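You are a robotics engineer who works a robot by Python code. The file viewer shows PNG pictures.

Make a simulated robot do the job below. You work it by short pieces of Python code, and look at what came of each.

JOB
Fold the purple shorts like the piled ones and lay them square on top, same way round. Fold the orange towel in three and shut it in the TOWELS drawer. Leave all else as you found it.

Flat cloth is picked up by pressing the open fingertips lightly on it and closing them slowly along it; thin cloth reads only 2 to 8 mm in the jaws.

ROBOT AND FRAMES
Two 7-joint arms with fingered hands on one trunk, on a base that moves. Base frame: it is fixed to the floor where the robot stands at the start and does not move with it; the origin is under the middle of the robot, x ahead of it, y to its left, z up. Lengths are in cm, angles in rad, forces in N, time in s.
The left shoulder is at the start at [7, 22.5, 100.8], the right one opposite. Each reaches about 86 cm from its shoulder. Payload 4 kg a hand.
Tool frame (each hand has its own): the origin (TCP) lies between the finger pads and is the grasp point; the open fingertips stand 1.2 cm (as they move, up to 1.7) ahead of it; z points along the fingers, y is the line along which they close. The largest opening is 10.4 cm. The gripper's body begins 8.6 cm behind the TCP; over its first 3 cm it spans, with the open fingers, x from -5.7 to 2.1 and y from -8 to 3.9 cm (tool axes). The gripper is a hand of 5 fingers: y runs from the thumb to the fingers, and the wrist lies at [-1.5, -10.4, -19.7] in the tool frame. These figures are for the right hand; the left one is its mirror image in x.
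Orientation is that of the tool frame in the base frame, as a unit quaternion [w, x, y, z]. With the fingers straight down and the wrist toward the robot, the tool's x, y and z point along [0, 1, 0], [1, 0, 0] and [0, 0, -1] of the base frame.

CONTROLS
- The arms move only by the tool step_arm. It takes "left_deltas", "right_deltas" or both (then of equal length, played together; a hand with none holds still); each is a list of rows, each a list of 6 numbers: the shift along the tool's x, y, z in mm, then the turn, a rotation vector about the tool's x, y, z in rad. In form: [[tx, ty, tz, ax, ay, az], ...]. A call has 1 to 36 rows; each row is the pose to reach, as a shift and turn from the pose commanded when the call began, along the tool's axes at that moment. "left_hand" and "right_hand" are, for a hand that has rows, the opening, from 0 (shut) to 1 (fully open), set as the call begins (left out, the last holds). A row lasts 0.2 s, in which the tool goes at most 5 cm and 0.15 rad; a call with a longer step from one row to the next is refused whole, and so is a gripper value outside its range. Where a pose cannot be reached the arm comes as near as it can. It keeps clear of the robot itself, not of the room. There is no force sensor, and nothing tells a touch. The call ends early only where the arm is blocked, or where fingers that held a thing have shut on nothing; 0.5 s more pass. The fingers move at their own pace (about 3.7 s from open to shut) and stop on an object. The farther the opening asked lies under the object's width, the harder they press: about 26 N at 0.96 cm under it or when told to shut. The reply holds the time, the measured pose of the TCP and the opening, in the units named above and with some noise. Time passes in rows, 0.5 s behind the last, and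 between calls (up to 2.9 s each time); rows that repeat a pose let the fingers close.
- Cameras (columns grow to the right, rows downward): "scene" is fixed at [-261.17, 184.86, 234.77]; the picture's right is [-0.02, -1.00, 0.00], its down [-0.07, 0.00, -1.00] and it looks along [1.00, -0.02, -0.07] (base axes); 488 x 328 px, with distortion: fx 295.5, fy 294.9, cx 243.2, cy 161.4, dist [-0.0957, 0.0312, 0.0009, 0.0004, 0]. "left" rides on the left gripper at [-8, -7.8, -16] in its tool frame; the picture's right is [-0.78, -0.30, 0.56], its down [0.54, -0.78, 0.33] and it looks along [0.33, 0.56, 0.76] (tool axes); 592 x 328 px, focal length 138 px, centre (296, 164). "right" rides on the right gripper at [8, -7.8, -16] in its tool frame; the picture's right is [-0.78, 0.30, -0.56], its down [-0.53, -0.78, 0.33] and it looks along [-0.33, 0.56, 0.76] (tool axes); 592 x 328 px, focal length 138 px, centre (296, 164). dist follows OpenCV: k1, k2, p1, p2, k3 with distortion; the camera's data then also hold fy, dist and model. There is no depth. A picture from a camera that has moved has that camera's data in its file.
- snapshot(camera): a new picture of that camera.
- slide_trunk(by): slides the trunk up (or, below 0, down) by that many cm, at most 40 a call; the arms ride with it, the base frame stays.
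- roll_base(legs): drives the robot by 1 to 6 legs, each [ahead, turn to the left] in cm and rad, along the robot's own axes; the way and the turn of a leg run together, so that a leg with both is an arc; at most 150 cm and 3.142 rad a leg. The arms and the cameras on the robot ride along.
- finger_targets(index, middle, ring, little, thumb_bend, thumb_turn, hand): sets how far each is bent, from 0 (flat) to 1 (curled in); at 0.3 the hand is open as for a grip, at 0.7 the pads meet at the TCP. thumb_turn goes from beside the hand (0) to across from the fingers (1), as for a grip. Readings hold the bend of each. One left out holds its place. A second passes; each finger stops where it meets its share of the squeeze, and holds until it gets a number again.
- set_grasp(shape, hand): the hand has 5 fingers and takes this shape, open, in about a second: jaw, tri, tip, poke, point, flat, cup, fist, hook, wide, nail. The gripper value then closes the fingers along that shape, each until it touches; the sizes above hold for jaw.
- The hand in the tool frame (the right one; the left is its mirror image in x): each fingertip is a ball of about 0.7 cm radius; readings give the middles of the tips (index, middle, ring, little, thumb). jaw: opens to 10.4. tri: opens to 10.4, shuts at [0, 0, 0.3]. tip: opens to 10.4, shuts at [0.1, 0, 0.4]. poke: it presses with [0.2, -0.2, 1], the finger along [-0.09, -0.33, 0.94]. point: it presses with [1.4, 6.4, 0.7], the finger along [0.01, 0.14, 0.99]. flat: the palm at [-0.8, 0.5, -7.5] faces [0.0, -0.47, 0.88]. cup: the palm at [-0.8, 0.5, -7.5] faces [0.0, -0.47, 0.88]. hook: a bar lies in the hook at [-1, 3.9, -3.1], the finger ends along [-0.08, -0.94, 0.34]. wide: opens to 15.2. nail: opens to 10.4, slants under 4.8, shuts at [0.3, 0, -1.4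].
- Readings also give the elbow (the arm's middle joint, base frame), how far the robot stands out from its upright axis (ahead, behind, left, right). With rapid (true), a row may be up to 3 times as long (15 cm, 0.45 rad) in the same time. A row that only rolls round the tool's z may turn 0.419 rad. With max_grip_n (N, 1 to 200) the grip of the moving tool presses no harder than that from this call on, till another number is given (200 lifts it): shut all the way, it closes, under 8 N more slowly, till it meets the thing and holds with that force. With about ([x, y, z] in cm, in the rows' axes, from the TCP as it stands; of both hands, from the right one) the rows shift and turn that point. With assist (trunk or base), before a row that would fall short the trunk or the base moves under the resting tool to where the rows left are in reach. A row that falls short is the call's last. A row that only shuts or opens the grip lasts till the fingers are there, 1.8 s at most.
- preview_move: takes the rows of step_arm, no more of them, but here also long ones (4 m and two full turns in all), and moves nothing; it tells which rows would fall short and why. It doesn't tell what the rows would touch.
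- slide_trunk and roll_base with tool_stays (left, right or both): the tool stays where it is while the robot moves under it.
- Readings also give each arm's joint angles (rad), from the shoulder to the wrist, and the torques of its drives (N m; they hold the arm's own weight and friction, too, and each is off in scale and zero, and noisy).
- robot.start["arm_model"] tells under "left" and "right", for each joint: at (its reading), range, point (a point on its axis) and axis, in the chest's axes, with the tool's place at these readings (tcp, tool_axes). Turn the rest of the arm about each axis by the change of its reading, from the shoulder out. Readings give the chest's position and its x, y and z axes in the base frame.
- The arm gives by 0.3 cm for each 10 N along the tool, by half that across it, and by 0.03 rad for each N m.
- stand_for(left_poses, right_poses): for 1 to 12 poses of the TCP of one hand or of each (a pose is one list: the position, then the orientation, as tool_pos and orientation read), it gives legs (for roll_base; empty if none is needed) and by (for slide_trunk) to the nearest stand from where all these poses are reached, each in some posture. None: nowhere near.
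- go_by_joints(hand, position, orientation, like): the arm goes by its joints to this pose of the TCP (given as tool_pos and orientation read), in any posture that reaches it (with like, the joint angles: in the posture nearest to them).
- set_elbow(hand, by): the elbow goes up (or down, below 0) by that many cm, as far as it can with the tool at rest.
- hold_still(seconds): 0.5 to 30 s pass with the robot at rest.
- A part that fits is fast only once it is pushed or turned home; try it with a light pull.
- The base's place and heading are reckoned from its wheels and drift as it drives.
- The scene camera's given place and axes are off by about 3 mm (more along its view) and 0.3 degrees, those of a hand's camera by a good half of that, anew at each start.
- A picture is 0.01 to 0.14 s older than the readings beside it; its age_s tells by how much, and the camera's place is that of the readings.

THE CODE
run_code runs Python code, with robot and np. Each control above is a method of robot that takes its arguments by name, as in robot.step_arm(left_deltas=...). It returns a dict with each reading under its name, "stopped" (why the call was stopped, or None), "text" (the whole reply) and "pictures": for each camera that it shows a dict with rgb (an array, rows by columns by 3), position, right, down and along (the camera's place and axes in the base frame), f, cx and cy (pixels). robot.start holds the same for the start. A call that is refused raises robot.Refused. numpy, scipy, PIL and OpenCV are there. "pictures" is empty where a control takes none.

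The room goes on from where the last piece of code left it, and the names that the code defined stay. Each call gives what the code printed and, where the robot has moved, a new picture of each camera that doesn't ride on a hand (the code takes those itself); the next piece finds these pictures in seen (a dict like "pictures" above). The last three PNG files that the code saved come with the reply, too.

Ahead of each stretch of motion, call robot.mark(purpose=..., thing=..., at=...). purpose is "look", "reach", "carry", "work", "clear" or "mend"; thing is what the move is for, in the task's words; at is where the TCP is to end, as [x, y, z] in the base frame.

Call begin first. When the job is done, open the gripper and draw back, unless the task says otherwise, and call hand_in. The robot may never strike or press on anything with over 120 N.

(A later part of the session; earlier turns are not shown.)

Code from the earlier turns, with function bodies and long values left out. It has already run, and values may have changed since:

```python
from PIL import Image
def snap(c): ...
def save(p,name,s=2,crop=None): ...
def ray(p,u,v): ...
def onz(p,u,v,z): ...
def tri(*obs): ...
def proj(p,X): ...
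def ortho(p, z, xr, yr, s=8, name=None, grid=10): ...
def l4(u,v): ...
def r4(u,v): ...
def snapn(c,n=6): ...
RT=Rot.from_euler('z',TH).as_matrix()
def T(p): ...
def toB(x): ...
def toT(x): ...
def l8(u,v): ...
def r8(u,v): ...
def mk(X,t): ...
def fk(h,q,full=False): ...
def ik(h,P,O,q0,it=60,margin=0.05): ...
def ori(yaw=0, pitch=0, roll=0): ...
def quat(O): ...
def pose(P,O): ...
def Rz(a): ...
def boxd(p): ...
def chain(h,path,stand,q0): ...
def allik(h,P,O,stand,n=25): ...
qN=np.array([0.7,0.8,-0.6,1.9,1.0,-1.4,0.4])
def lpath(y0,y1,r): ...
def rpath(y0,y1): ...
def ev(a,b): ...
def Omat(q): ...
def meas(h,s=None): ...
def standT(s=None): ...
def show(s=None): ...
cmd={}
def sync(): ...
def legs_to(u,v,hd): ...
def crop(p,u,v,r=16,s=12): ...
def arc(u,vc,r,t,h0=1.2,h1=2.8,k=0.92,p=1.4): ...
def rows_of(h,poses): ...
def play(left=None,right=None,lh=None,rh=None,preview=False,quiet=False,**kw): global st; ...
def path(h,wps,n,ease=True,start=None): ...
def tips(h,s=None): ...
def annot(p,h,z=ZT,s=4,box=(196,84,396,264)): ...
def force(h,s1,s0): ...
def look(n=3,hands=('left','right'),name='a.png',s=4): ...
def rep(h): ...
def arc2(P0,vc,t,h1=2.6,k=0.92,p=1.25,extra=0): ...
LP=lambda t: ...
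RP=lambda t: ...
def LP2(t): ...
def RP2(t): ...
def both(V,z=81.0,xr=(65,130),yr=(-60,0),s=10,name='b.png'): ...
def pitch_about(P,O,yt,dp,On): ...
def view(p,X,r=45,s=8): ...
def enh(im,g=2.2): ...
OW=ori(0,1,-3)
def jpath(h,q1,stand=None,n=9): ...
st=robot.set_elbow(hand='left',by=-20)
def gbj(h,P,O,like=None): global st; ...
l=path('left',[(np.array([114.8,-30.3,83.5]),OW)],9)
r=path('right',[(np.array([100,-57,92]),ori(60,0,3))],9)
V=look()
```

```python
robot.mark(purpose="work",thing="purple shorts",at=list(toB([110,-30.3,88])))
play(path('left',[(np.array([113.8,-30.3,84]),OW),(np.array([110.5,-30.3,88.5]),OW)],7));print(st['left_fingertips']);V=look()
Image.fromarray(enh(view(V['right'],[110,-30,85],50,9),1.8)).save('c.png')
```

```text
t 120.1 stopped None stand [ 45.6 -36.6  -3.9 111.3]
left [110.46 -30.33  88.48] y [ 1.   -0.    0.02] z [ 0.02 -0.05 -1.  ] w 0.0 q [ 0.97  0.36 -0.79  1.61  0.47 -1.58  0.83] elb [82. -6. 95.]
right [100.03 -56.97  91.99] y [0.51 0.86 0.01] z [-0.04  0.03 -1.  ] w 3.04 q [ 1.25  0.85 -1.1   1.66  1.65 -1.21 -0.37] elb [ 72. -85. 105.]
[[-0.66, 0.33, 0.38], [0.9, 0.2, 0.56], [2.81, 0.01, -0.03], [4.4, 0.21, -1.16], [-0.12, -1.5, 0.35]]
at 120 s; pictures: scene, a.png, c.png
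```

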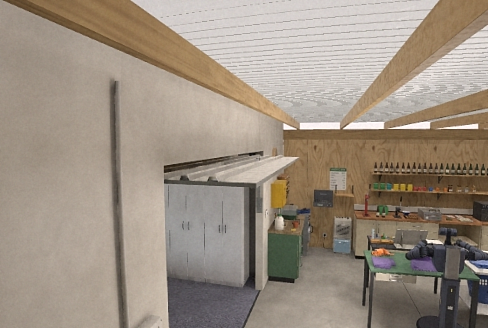

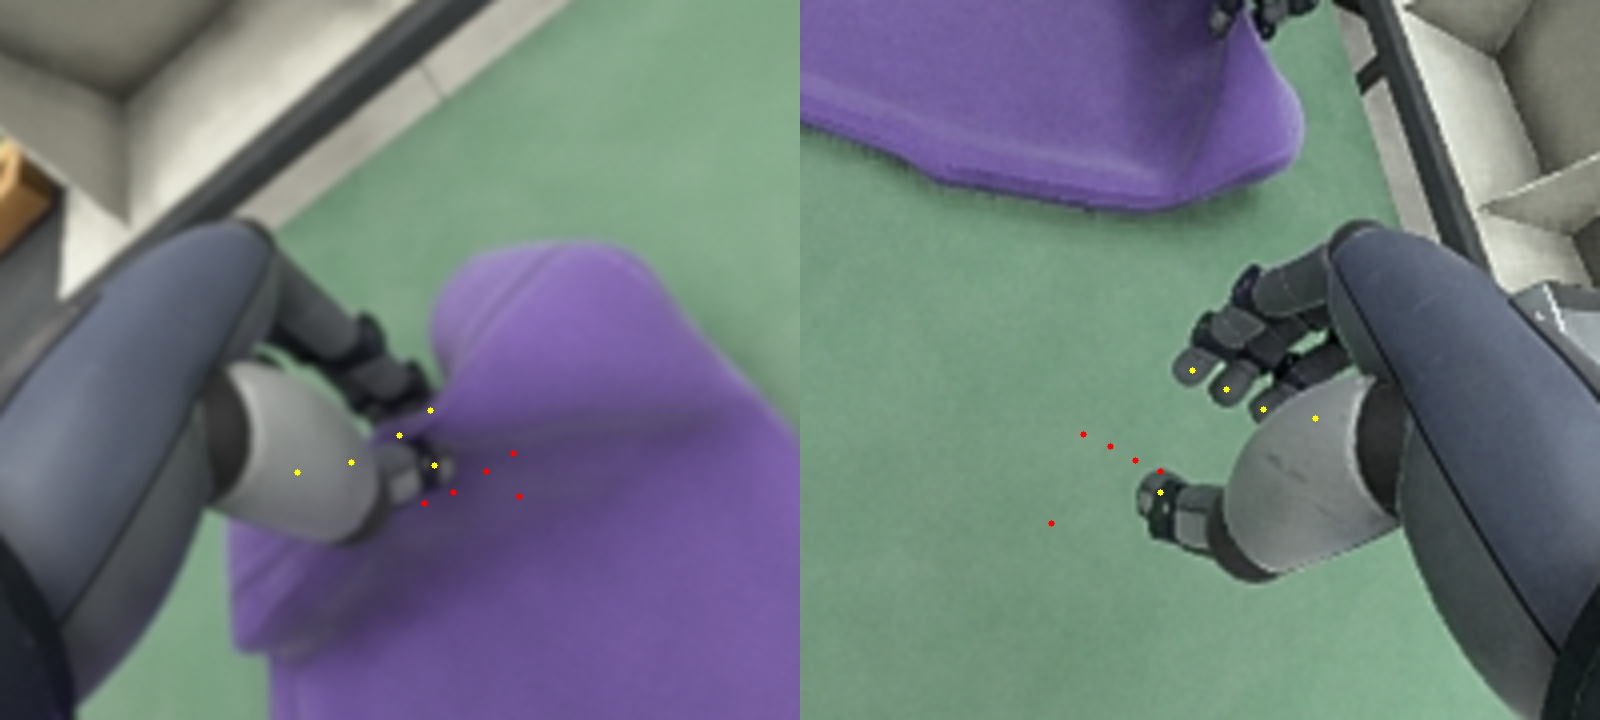

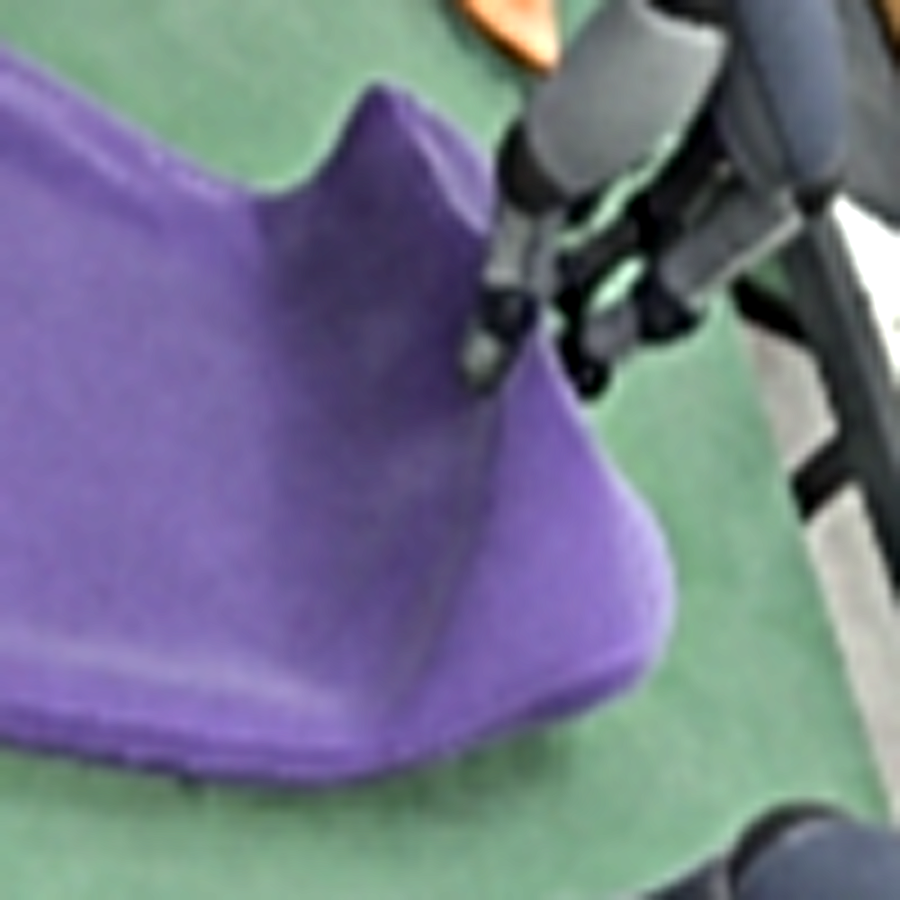

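```python
robot.mark(purpose="work",thing="purple shorts",at=list(toB([78.5,-30.5,84.5])))
play(path('left',[(np.array([103,-30.3,94.5]),ori(0,4,-3)),(np.array([94,-30.4,97.5]),ori(0,8,-3))],12),quiet=True)
st=robot.roll_base(legs=[[-18,0]],tool_stays='left');sync();show()
V=look();save(V['right'],'r.png')
```

```text
t 127.7 stopped None stand [ 27.4 -35.5  -3.7 111.3]
left [ 93.44 -30.7   97.5 ] y [0.99 0.   0.14] z [ 0.14 -0.05 -0.99] w 0.0 q [ 1.23  0.41 -0.96  1.62  0.59 -1.57  0.96] elb [ 66.  -4. 102.]
right [ 81.47 -55.95  91.94] y [0.51 0.86 0.01] z [-0.04  0.03 -1.  ] w 3.04 q [ 1.24  0.85 -1.1   1.66  1.65 -1.21 -0.37] elb [ 53. -83. 105.]
at 128 s; pictures: scene, a.png, r.png
```

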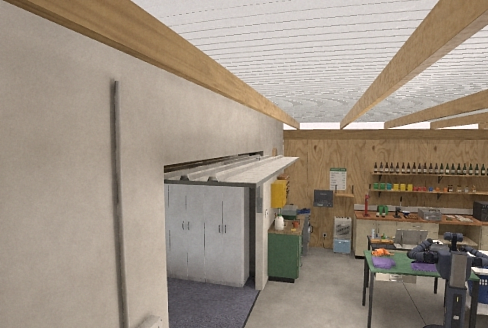

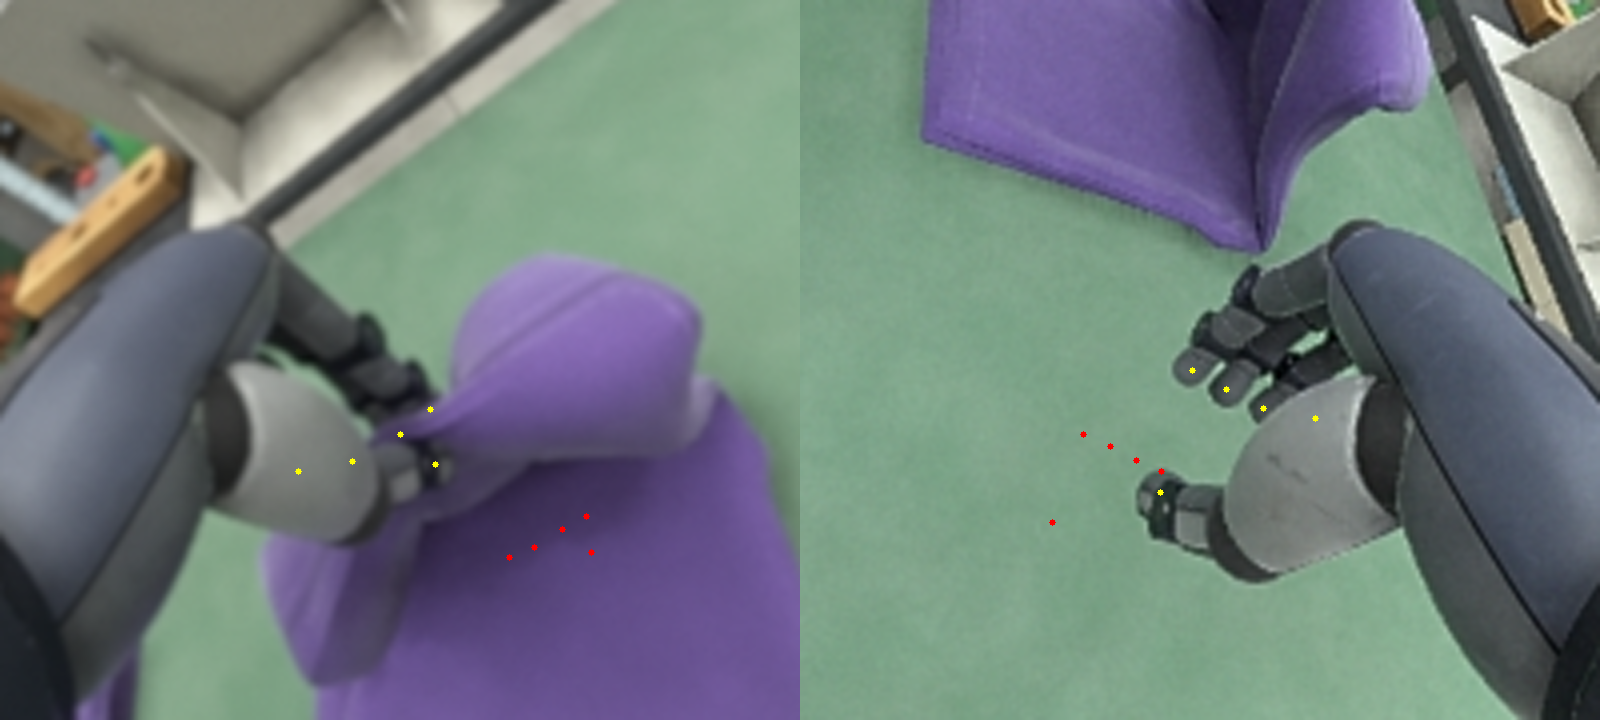

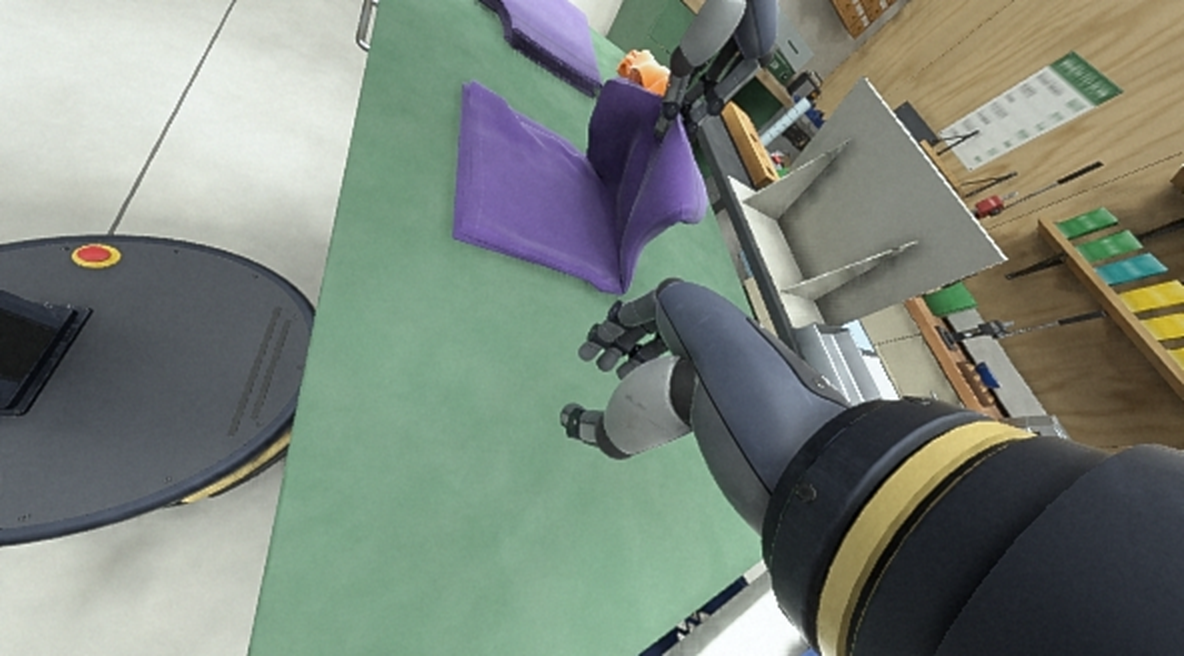

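```python
l=path('left',[(np.array([87,-30.6,94]),ori(0,16,-3)),(np.array([81.5,-30.6,88.5]),ori(0,26,-3)),(np.array([78.8,-30.6,85]),ori(0,32,-3))],14)
pv=play(l,preview=True)
if 'every row' in pv['text']:
    play(l);V=look();both(V,81.0,(60,110),(-48,-2),14);Image.fromarray(enh(view(V['right'],[84,-28,83],60,8),1.8)).save('c.png')
```

```text
every row is in reach
left fingertips at the last pose, as now bent (base frame): [[66.4, -53.3, 84.9], [66.9, -51.8, 84.7], [67.1, -49.8, 84.9], [67.2, -48.2, 86.0], [65.1, -52.2, 84.0]]
t 130.9 stopped None stand [ 27.4 -35.5  -3.7 111.3]
left [ 78.73 -30.56  85.05] y [ 0.85 -0.    0.53] z [ 0.53 -0.05 -0.85] w 0.0 q [ 0.76  0.61 -1.3   2.24 -0.28 -1.57  1.41] elb [57.  3. 91.]
right [ 81.43 -55.94  91.98] y [0.51 0.86 0.01] z [-0.04  0.03 -1.  ] w 3.04 q [ 1.24  0.85 -1.1   1.66  1.65 -1.21 -0.37] elb [ 53. -83. 105.]
at 131 s; pictures: scene, a.png, b.png, c.png
```

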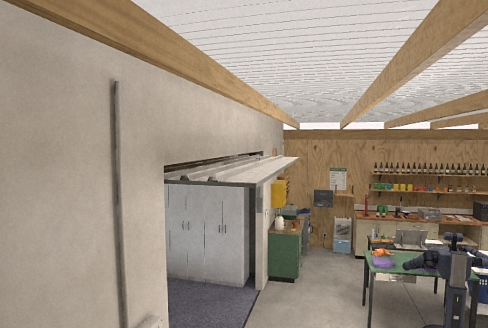

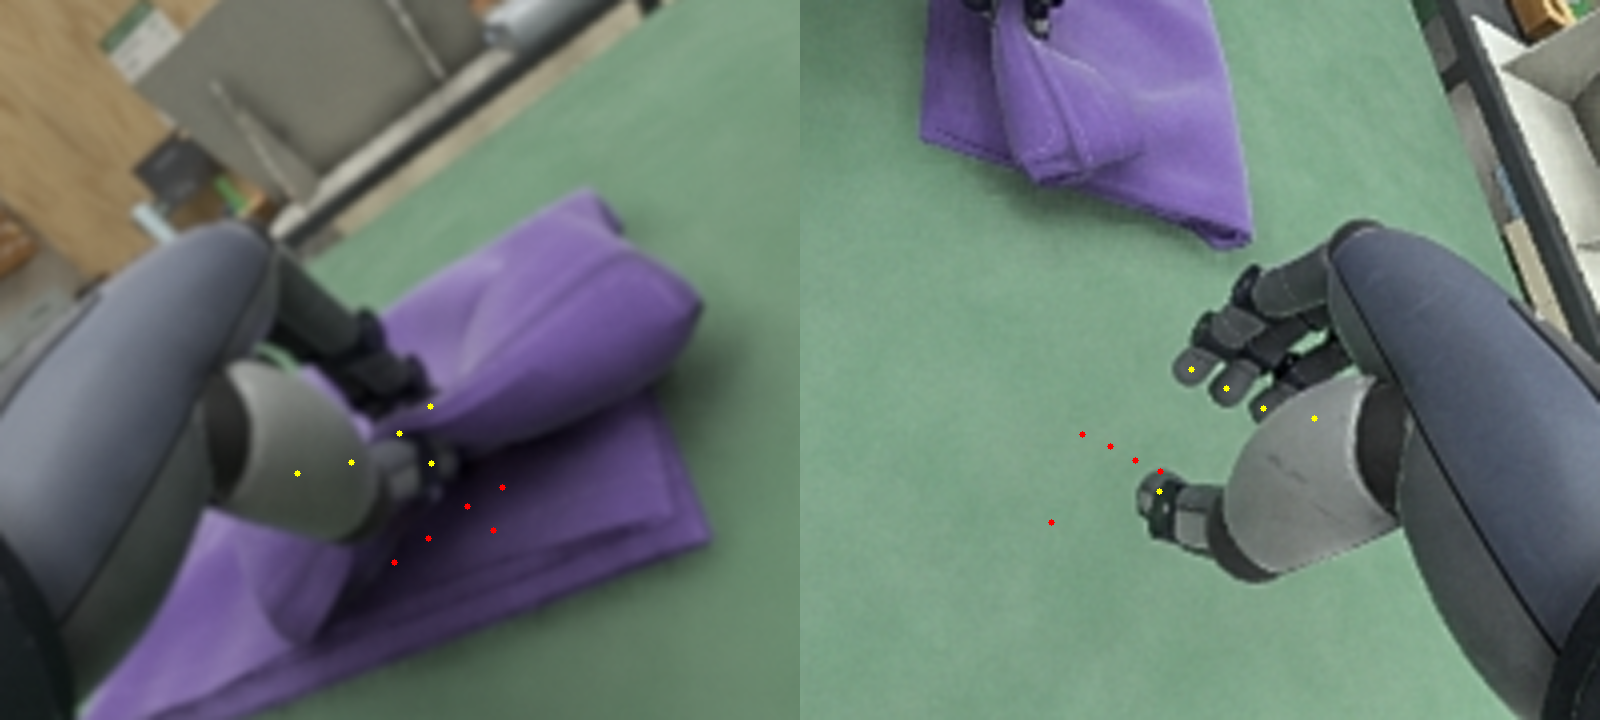

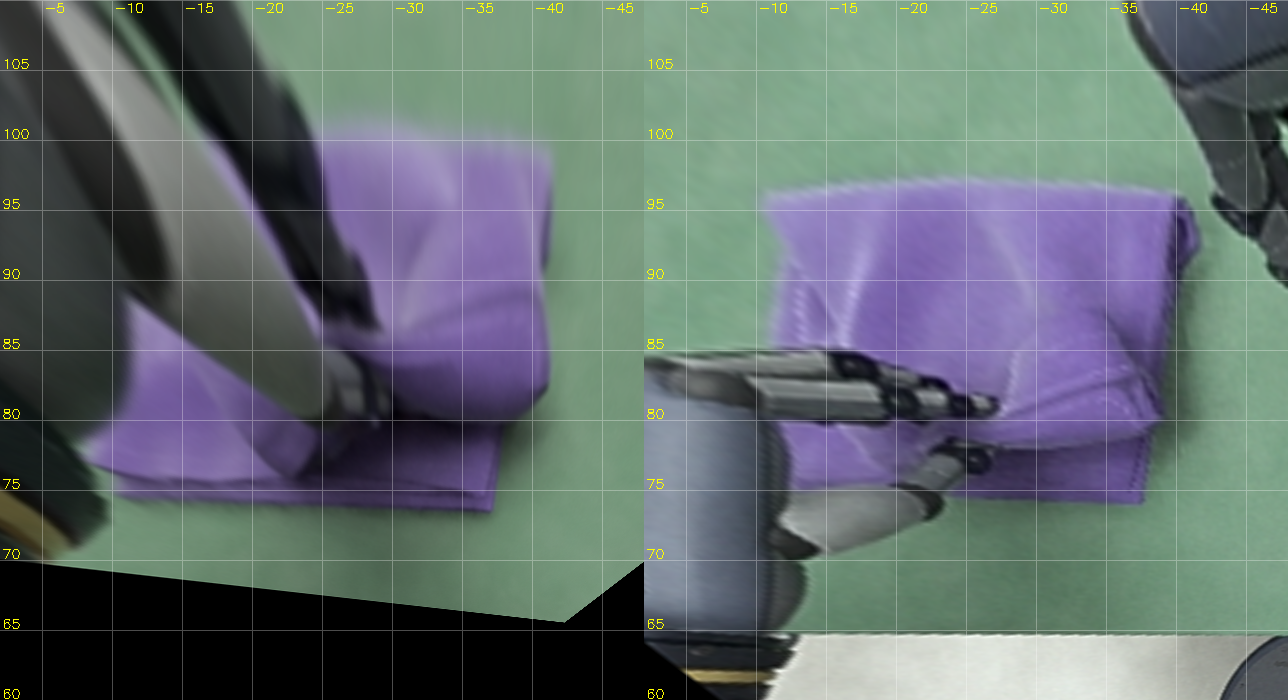

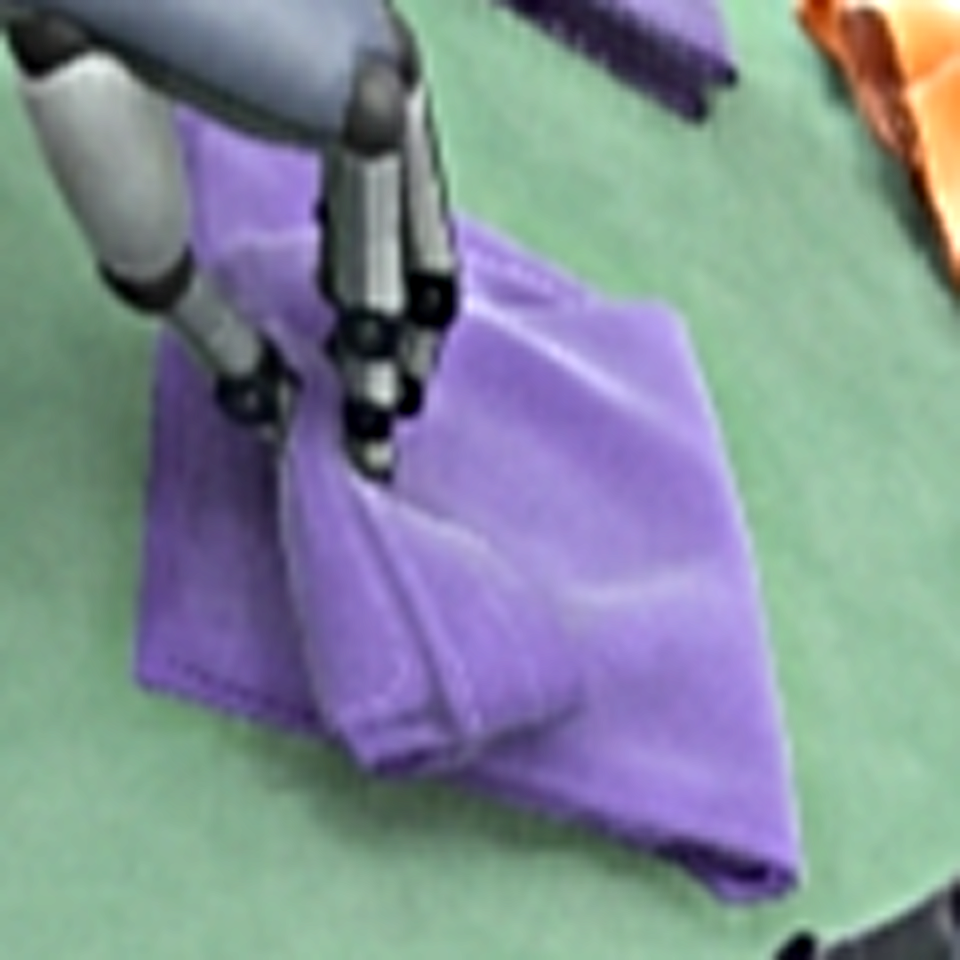

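```python
l=path('left',[(np.array([74.5,-30.6,84.8]),ori(0,28,-3))],7)
pv=play(l,preview=True)
if 'every row' in pv['text']:
    play(l);V=look();both(V,81.0,(60,110),(-48,-2),14);Image.fromarray(enh(view(V['right'],[84,-28,83],60,8),1.8)).save('c.png')
    print([V[h]['position'] for h in V])
```

```text
every row is in reach
left fingertips at the last pose, as now bent (base frame): [[62.5, -52.1, 84.7], [62.9, -50.5, 84.4], [63.0, -48.5, 84.7], [63.1, -46.9, 85.8], [61.0, -51.0, 83.9]]
t 132.7 stopped None stand [ 27.4 -35.5  -3.7 111.4]
left [ 74.46 -30.6   84.8 ] y [ 0.88 -0.    0.47] z [ 0.47 -0.05 -0.88] w 0.0 q [ 0.73  0.61 -1.32  2.35 -0.27 -1.68  1.4 ] elb [56.  2. 91.]
right [ 81.44 -55.94  91.98] y [0.51 0.86 0.01] z [-0.04  0.03 -1.  ] w 3.04 q [ 1.24  0.85 -1.1   1.66  1.65 -1.21 -0.37] elb [ 53. -83. 105.]
[array([ 59.88, -37.79,  95.59]), array([ 71.27, -59.07, 108.3 ])]
at 133 s; pictures: scene, a.png, b.png, c.png
```

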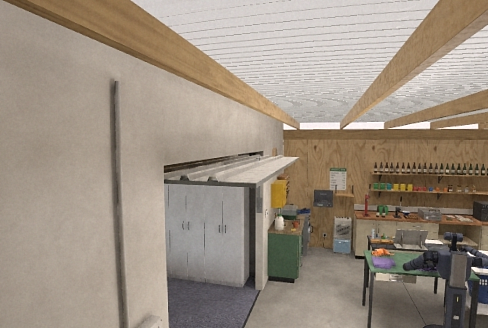

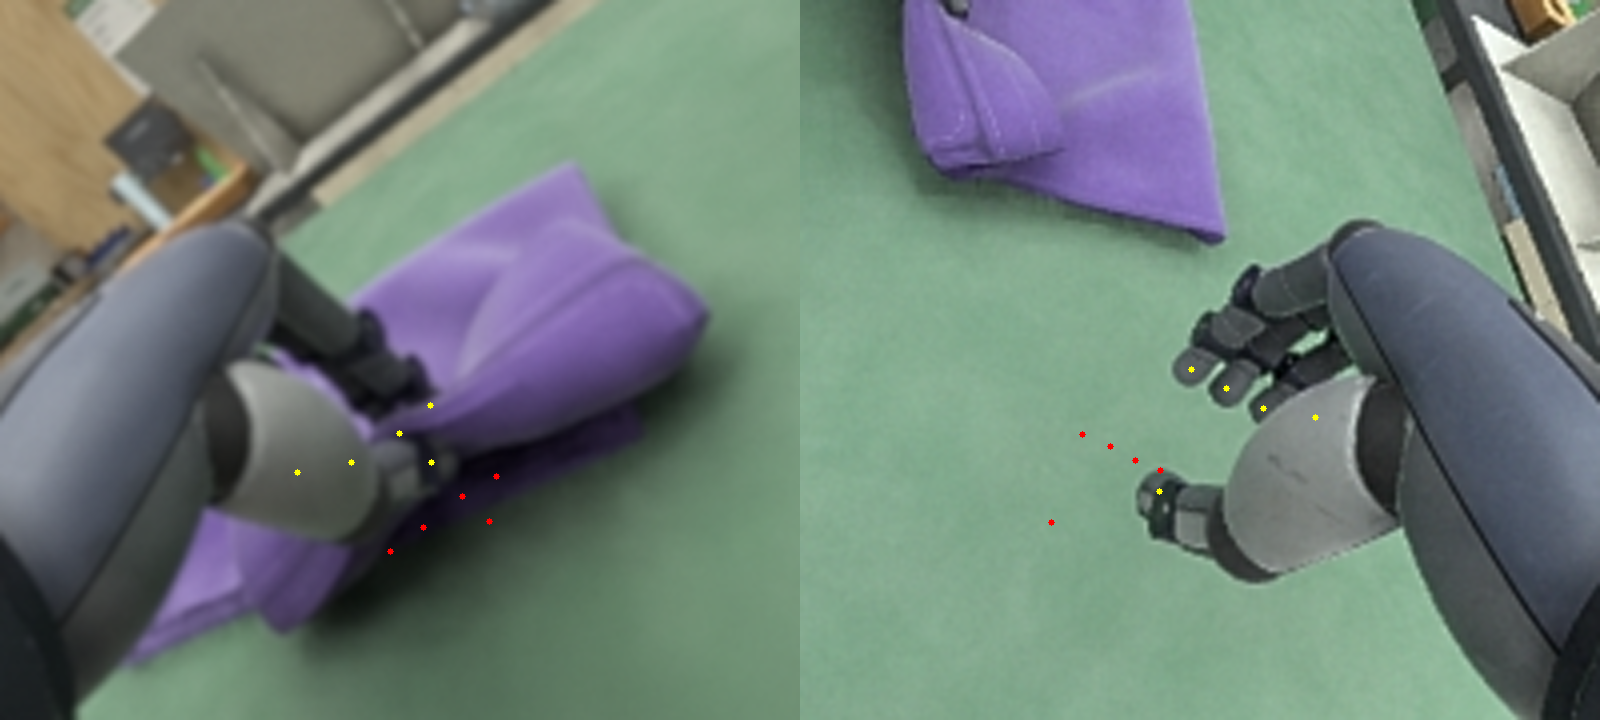

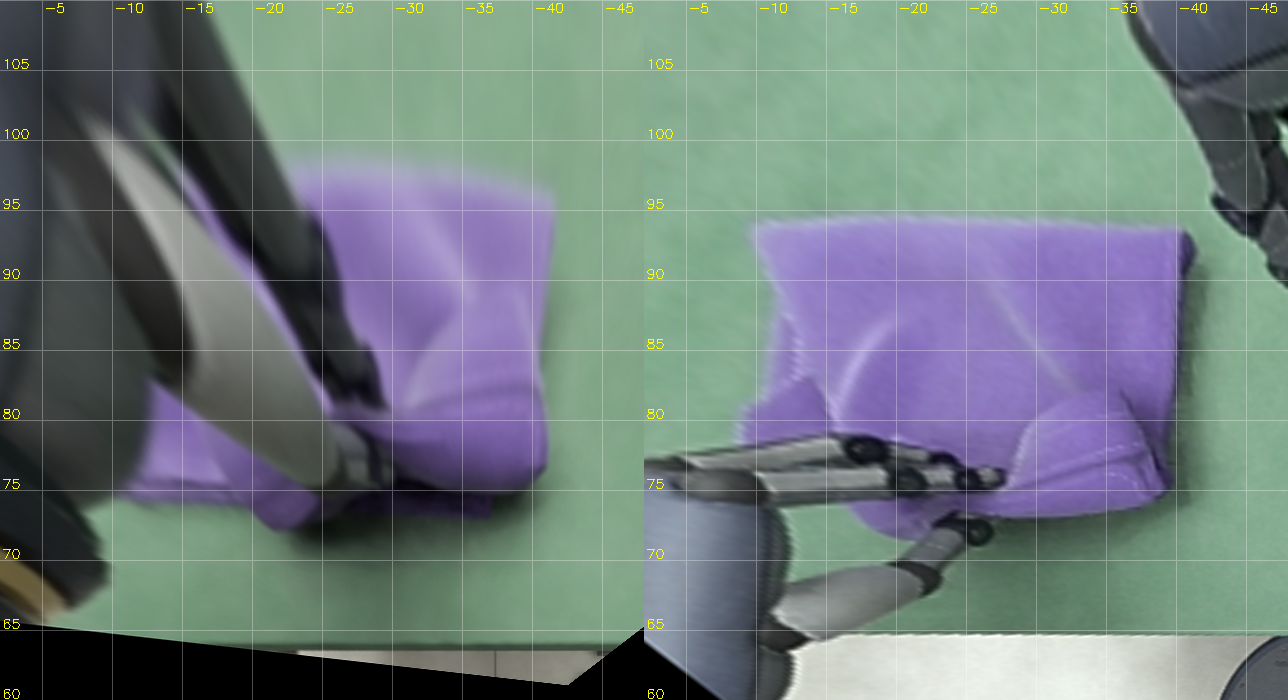

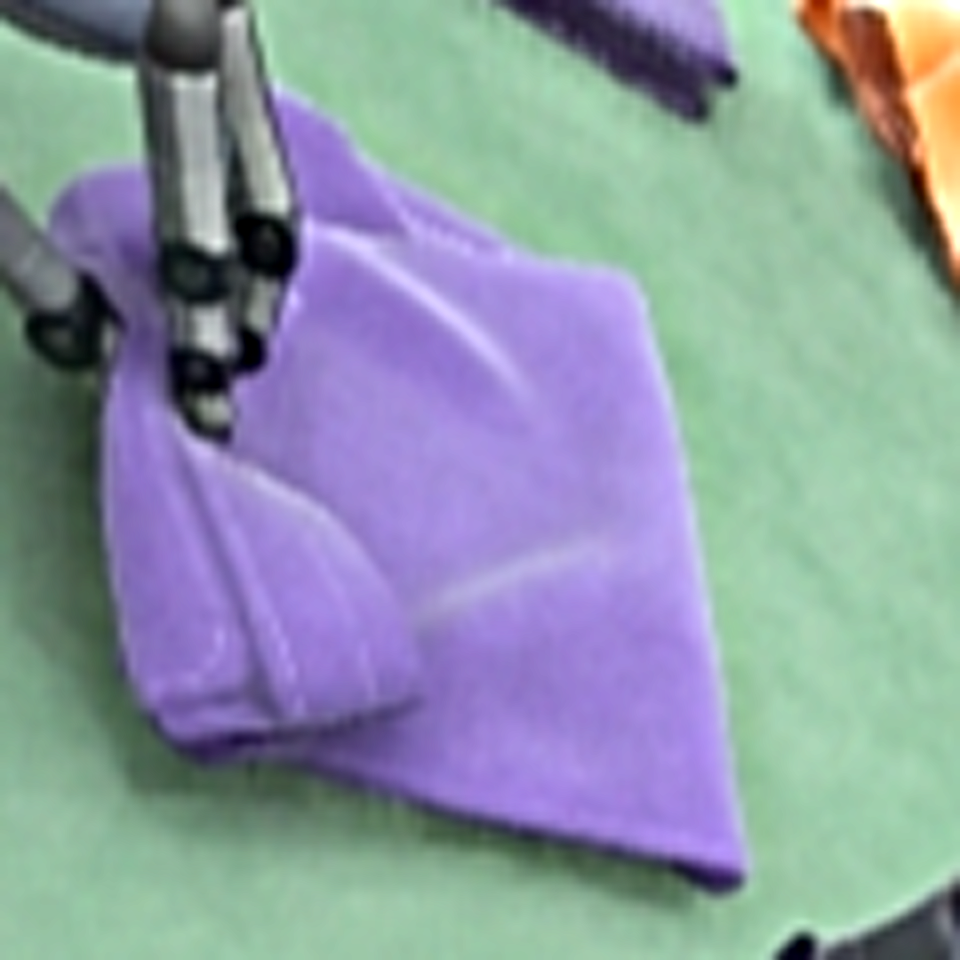

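```python
l=path('left',[(np.array([70.5,-30.6,84.3]),ori(0,10,-3))],9,False)
pv=play(l,preview=True)
if 'every row' in pv['text']:
    play(l,lh=0.42);V=look();both(V,81.5,(60,110),(-48,-2),14);Image.fromarray(enh(view(V['right'],[80,-28,83],60,8),1.8)).save('c.png');print(tips('left'))
```

```text
every row is in reach
left fingertips at the last pose, as now bent (base frame): [[58.6, -50.9, 84.0], [58.9, -49.3, 83.8], [59.1, -47.3, 84.2], [59.6, -45.9, 85.3], [57.0, -49.7, 83.8]]
t 135.1 stopped None stand [ 27.4 -35.5  -3.7 111.4]
left [ 70.44 -30.57  84.34] y [ 0.98 -0.    0.17] z [ 0.17 -0.05 -0.98] w 4.38 q [ 0.74  0.56 -1.16  2.4   0.14 -1.85  1.34] elb [57.  1. 91.]
right [ 81.43 -55.95  91.98] y [0.51 0.86 0.01] z [-0.04  0.03 -1.  ] w 3.04 q [ 1.24  0.85 -1.1   1.66  1.65 -1.21 -0.38] elb [ 53. -83. 105.]
[[ 73.31 -31.2   84.5 ]
 [ 73.36 -29.51  84.37]
 [ 73.32 -27.73  84.7 ]
 [ 73.49 -26.25  85.88]
 [ 67.52 -30.59  83.45]]
at 135 s; pictures: scene, a.png, b.png, c.png
```

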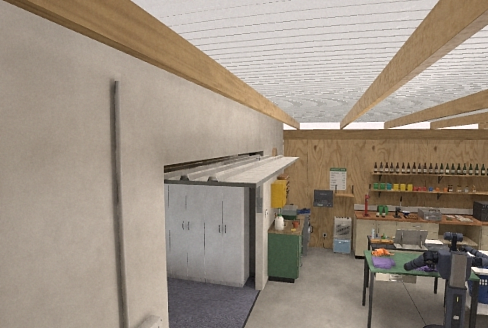

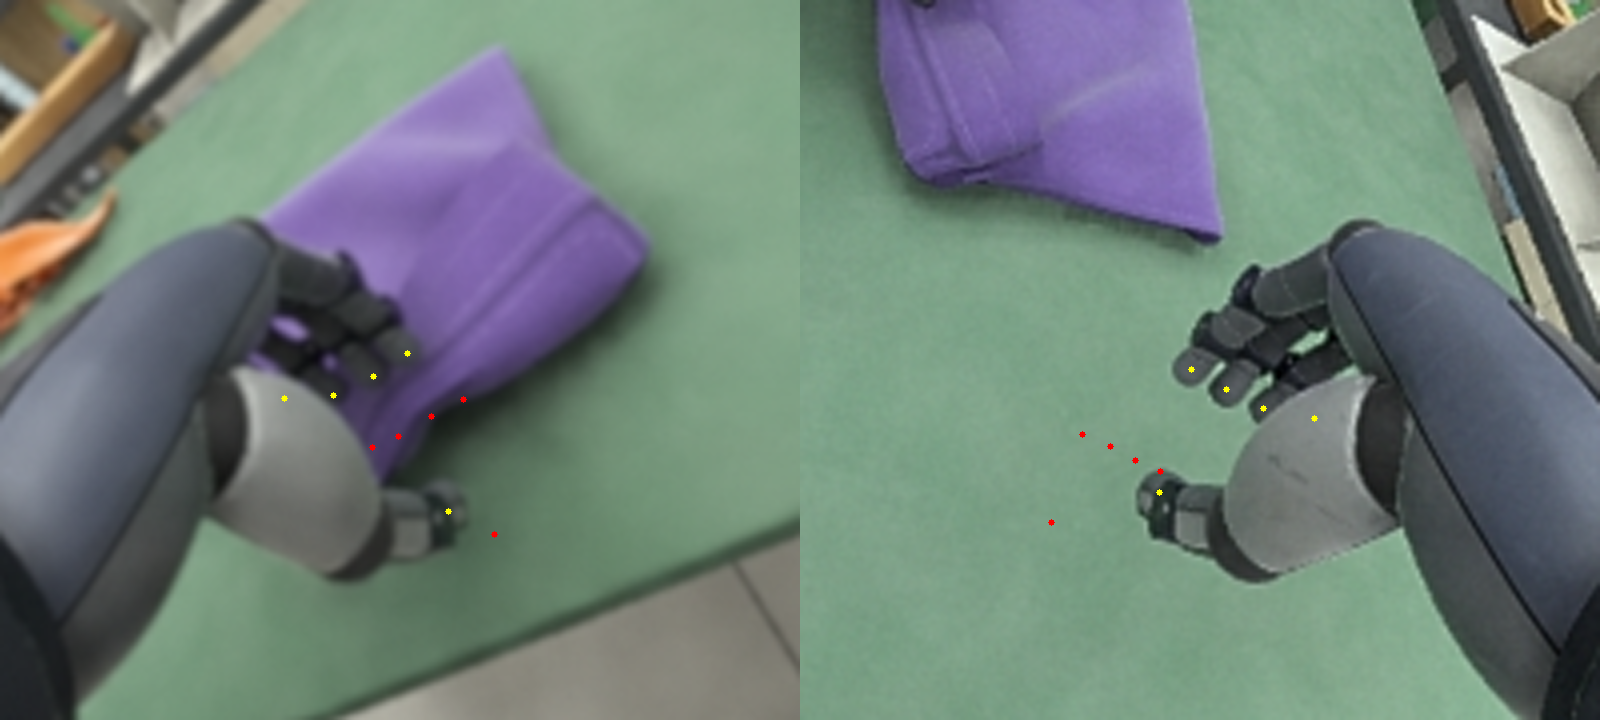

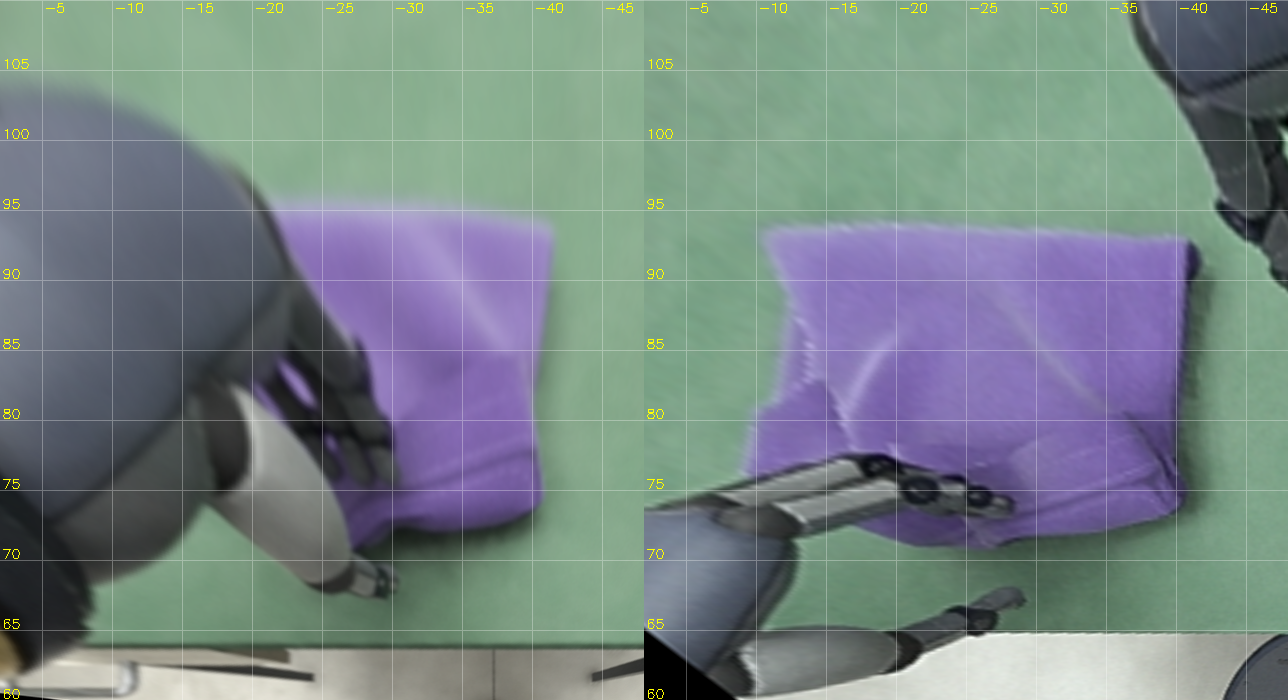

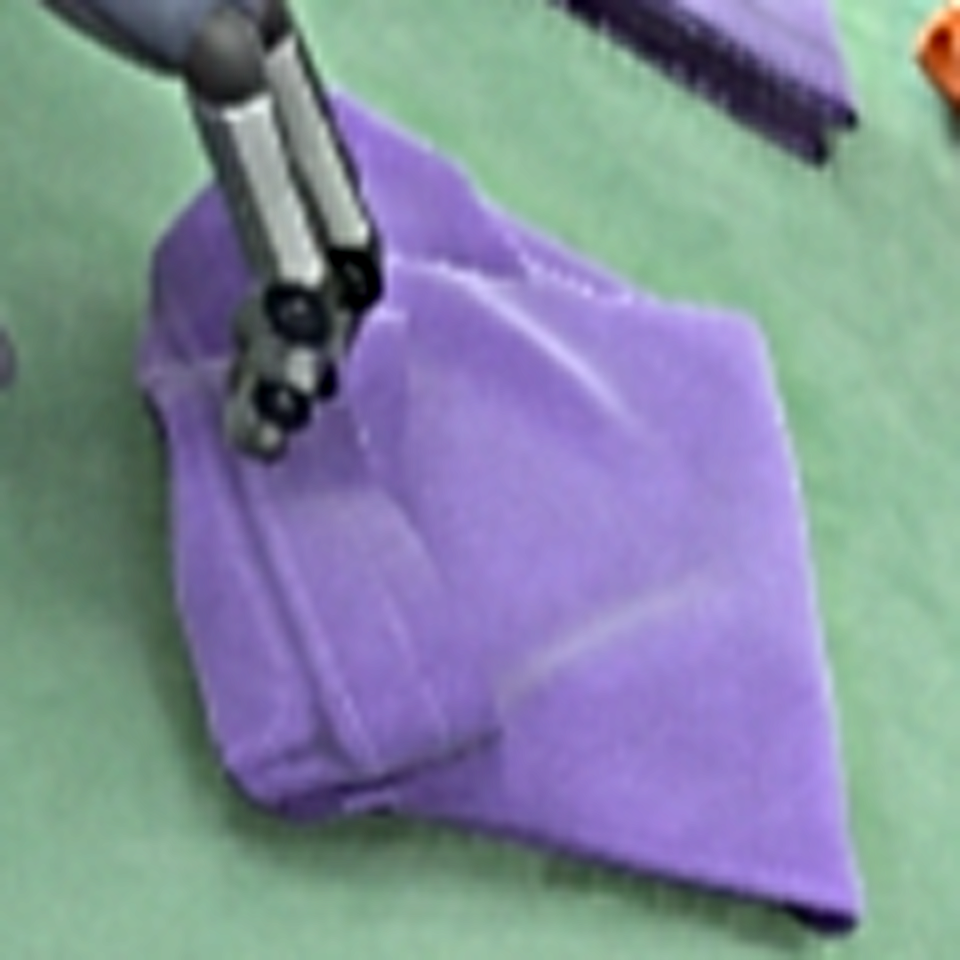

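```python
OL=ori(-18,5,-2);OR=ori(95,8,2)
PR=np.array([89,-32.5,82.05]);PL=np.array([80,-31.8,82.6])
robot.mark(purpose="work",thing="purple shorts",at=list(toB([65,-31.8,82])))
l=path('left',[(np.array([71.5,-30.8,87]),ori(0,10,-3)),(PL+[-1,0,3.5],OL),(PL+[0,0,2],OL)],10)
r=path('right',[(np.array([88,-42,89]),ori(85,5,2)),(PR+[0,0,2.5],OR)],10)
l2=path('left',[(PL,OL)],4,start=l[-1]);r2=path('right',[(PR,OR)],4,start=r[-1])
l3=path('left',[(np.array([74,-31.8,82.55]),OL),(np.array([69,-31.8,82.1]),OL),(np.array([64.5,-31.8,81.9]),OL)],18,False,start=l2[-1])
pv=play(l+l2+l3,r+r2+[r2[-1]]*18,preview=True)
```

```text
every row is in reach
left fingertips at the last pose, as now bent (base frame): [[54.2, -51.6, 81.8], [55.2, -50.2, 81.8], [56.2, -48.8, 82.1], [57.2, -47.6, 83.3], [49.7, -47.7, 81.4]]
right fingertips at the last pose, as now bent (base frame): [[75.2, -55.0, 82.0], [76.9, -55.3, 82.0], [78.5, -55.7, 82.3], [80.1, -56.0, 83.5], [74.8, -59.6, 81.5]]
at 135 s; pictures: scene
```

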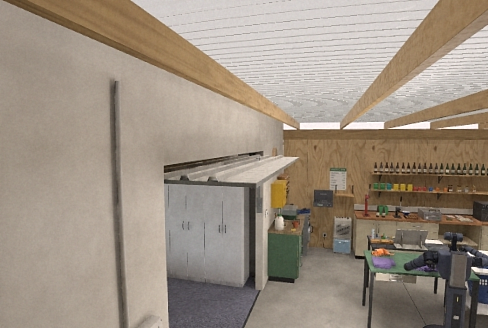

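```python
play(l,r,lh=0.08,rh=0.08,quiet=True);s_free=st
play(l2,r2,quiet=True);rep('left');rep('right')
V=look();Image.fromarray(enh(view(V['right'],[80,-30,83],70,7),1.8)).save('c.png')
```

```text
left w 0.7 err [-0.02  0.03  0.04] F [ 1.33 -0.41 -1.23] tips [[80.86, -32.72, 82.38], [81.45, -31.17, 82.31], [81.95, -29.42, 82.79], [78.99, -31.52, 82.26]]
right w 0.73 err [-0.09  0.02  0.27] F [1.4  0.61 4.54] tips [[88.18, -31.47, 82.07], [89.91, -31.28, 81.97], [91.47, -31.16, 82.38], [88.93, -33.66, 81.85]]
at 139 s; pictures: scene, a.png, c.png
```

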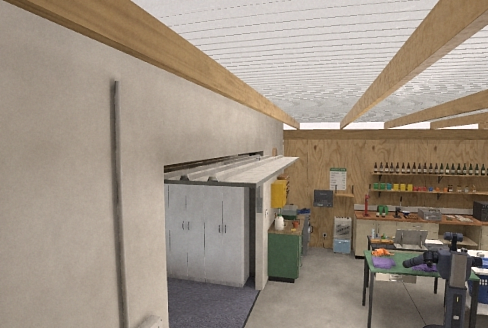

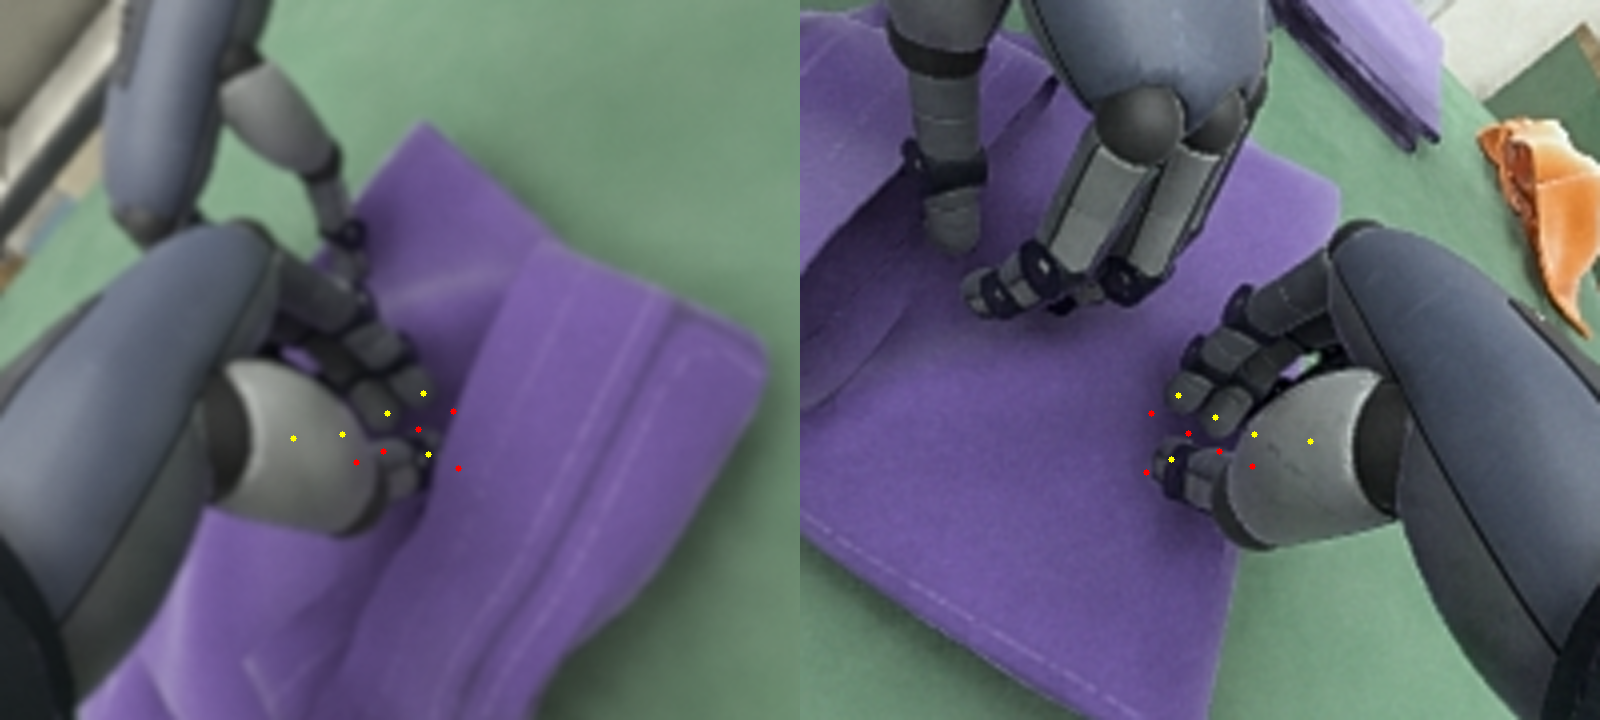

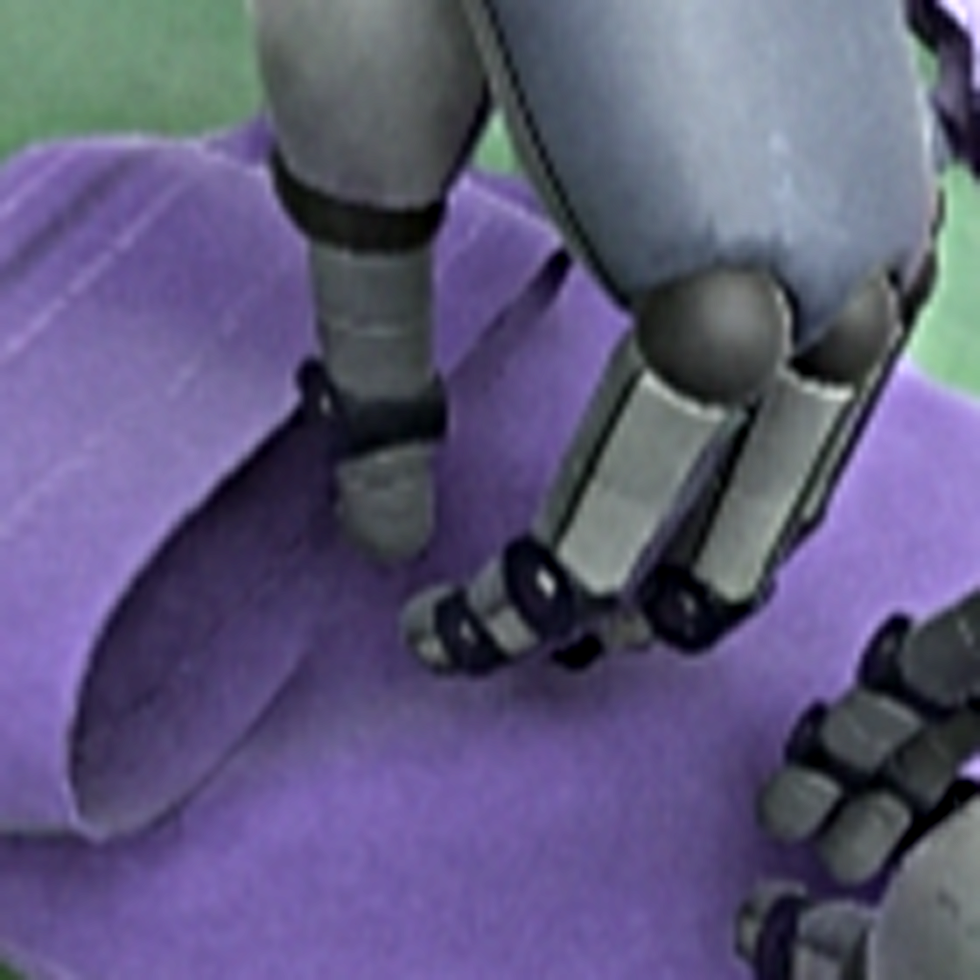

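```python
l3=path('left',[(np.array([79.6,-31.8,82.25]),OL)],2,False)
l3+=path('left',[(np.array([74,-31.8,82.25]),OL),(np.array([71,-31.8,82.0]),OL)],11,False,start=l3[-1])
play(l3,quiet=True);rep('left');rep('right')
V=look();Image.fromarray(enh(view(V['right'],[75,-30,83],70,7),1.8)).save('c.png')
```

```text
left w 0.8 err [-0.08  0.05  0.1 ] F [2.55 1.98 3.39] tips [[71.8, -32.7, 81.84], [72.49, -31.16, 81.8], [72.88, -29.4, 82.25], [69.96, -31.39, 81.73]]
right w 0.7 err [-0.14  0.05  0.17] F [0.31 0.89 2.88] tips [[88.25, -31.75, 81.97], [89.89, -31.33, 81.96], [91.63, -31.74, 82.2], [88.97, -33.23, 81.94]]
at 142 s; pictures: scene, a.png, c.png
```

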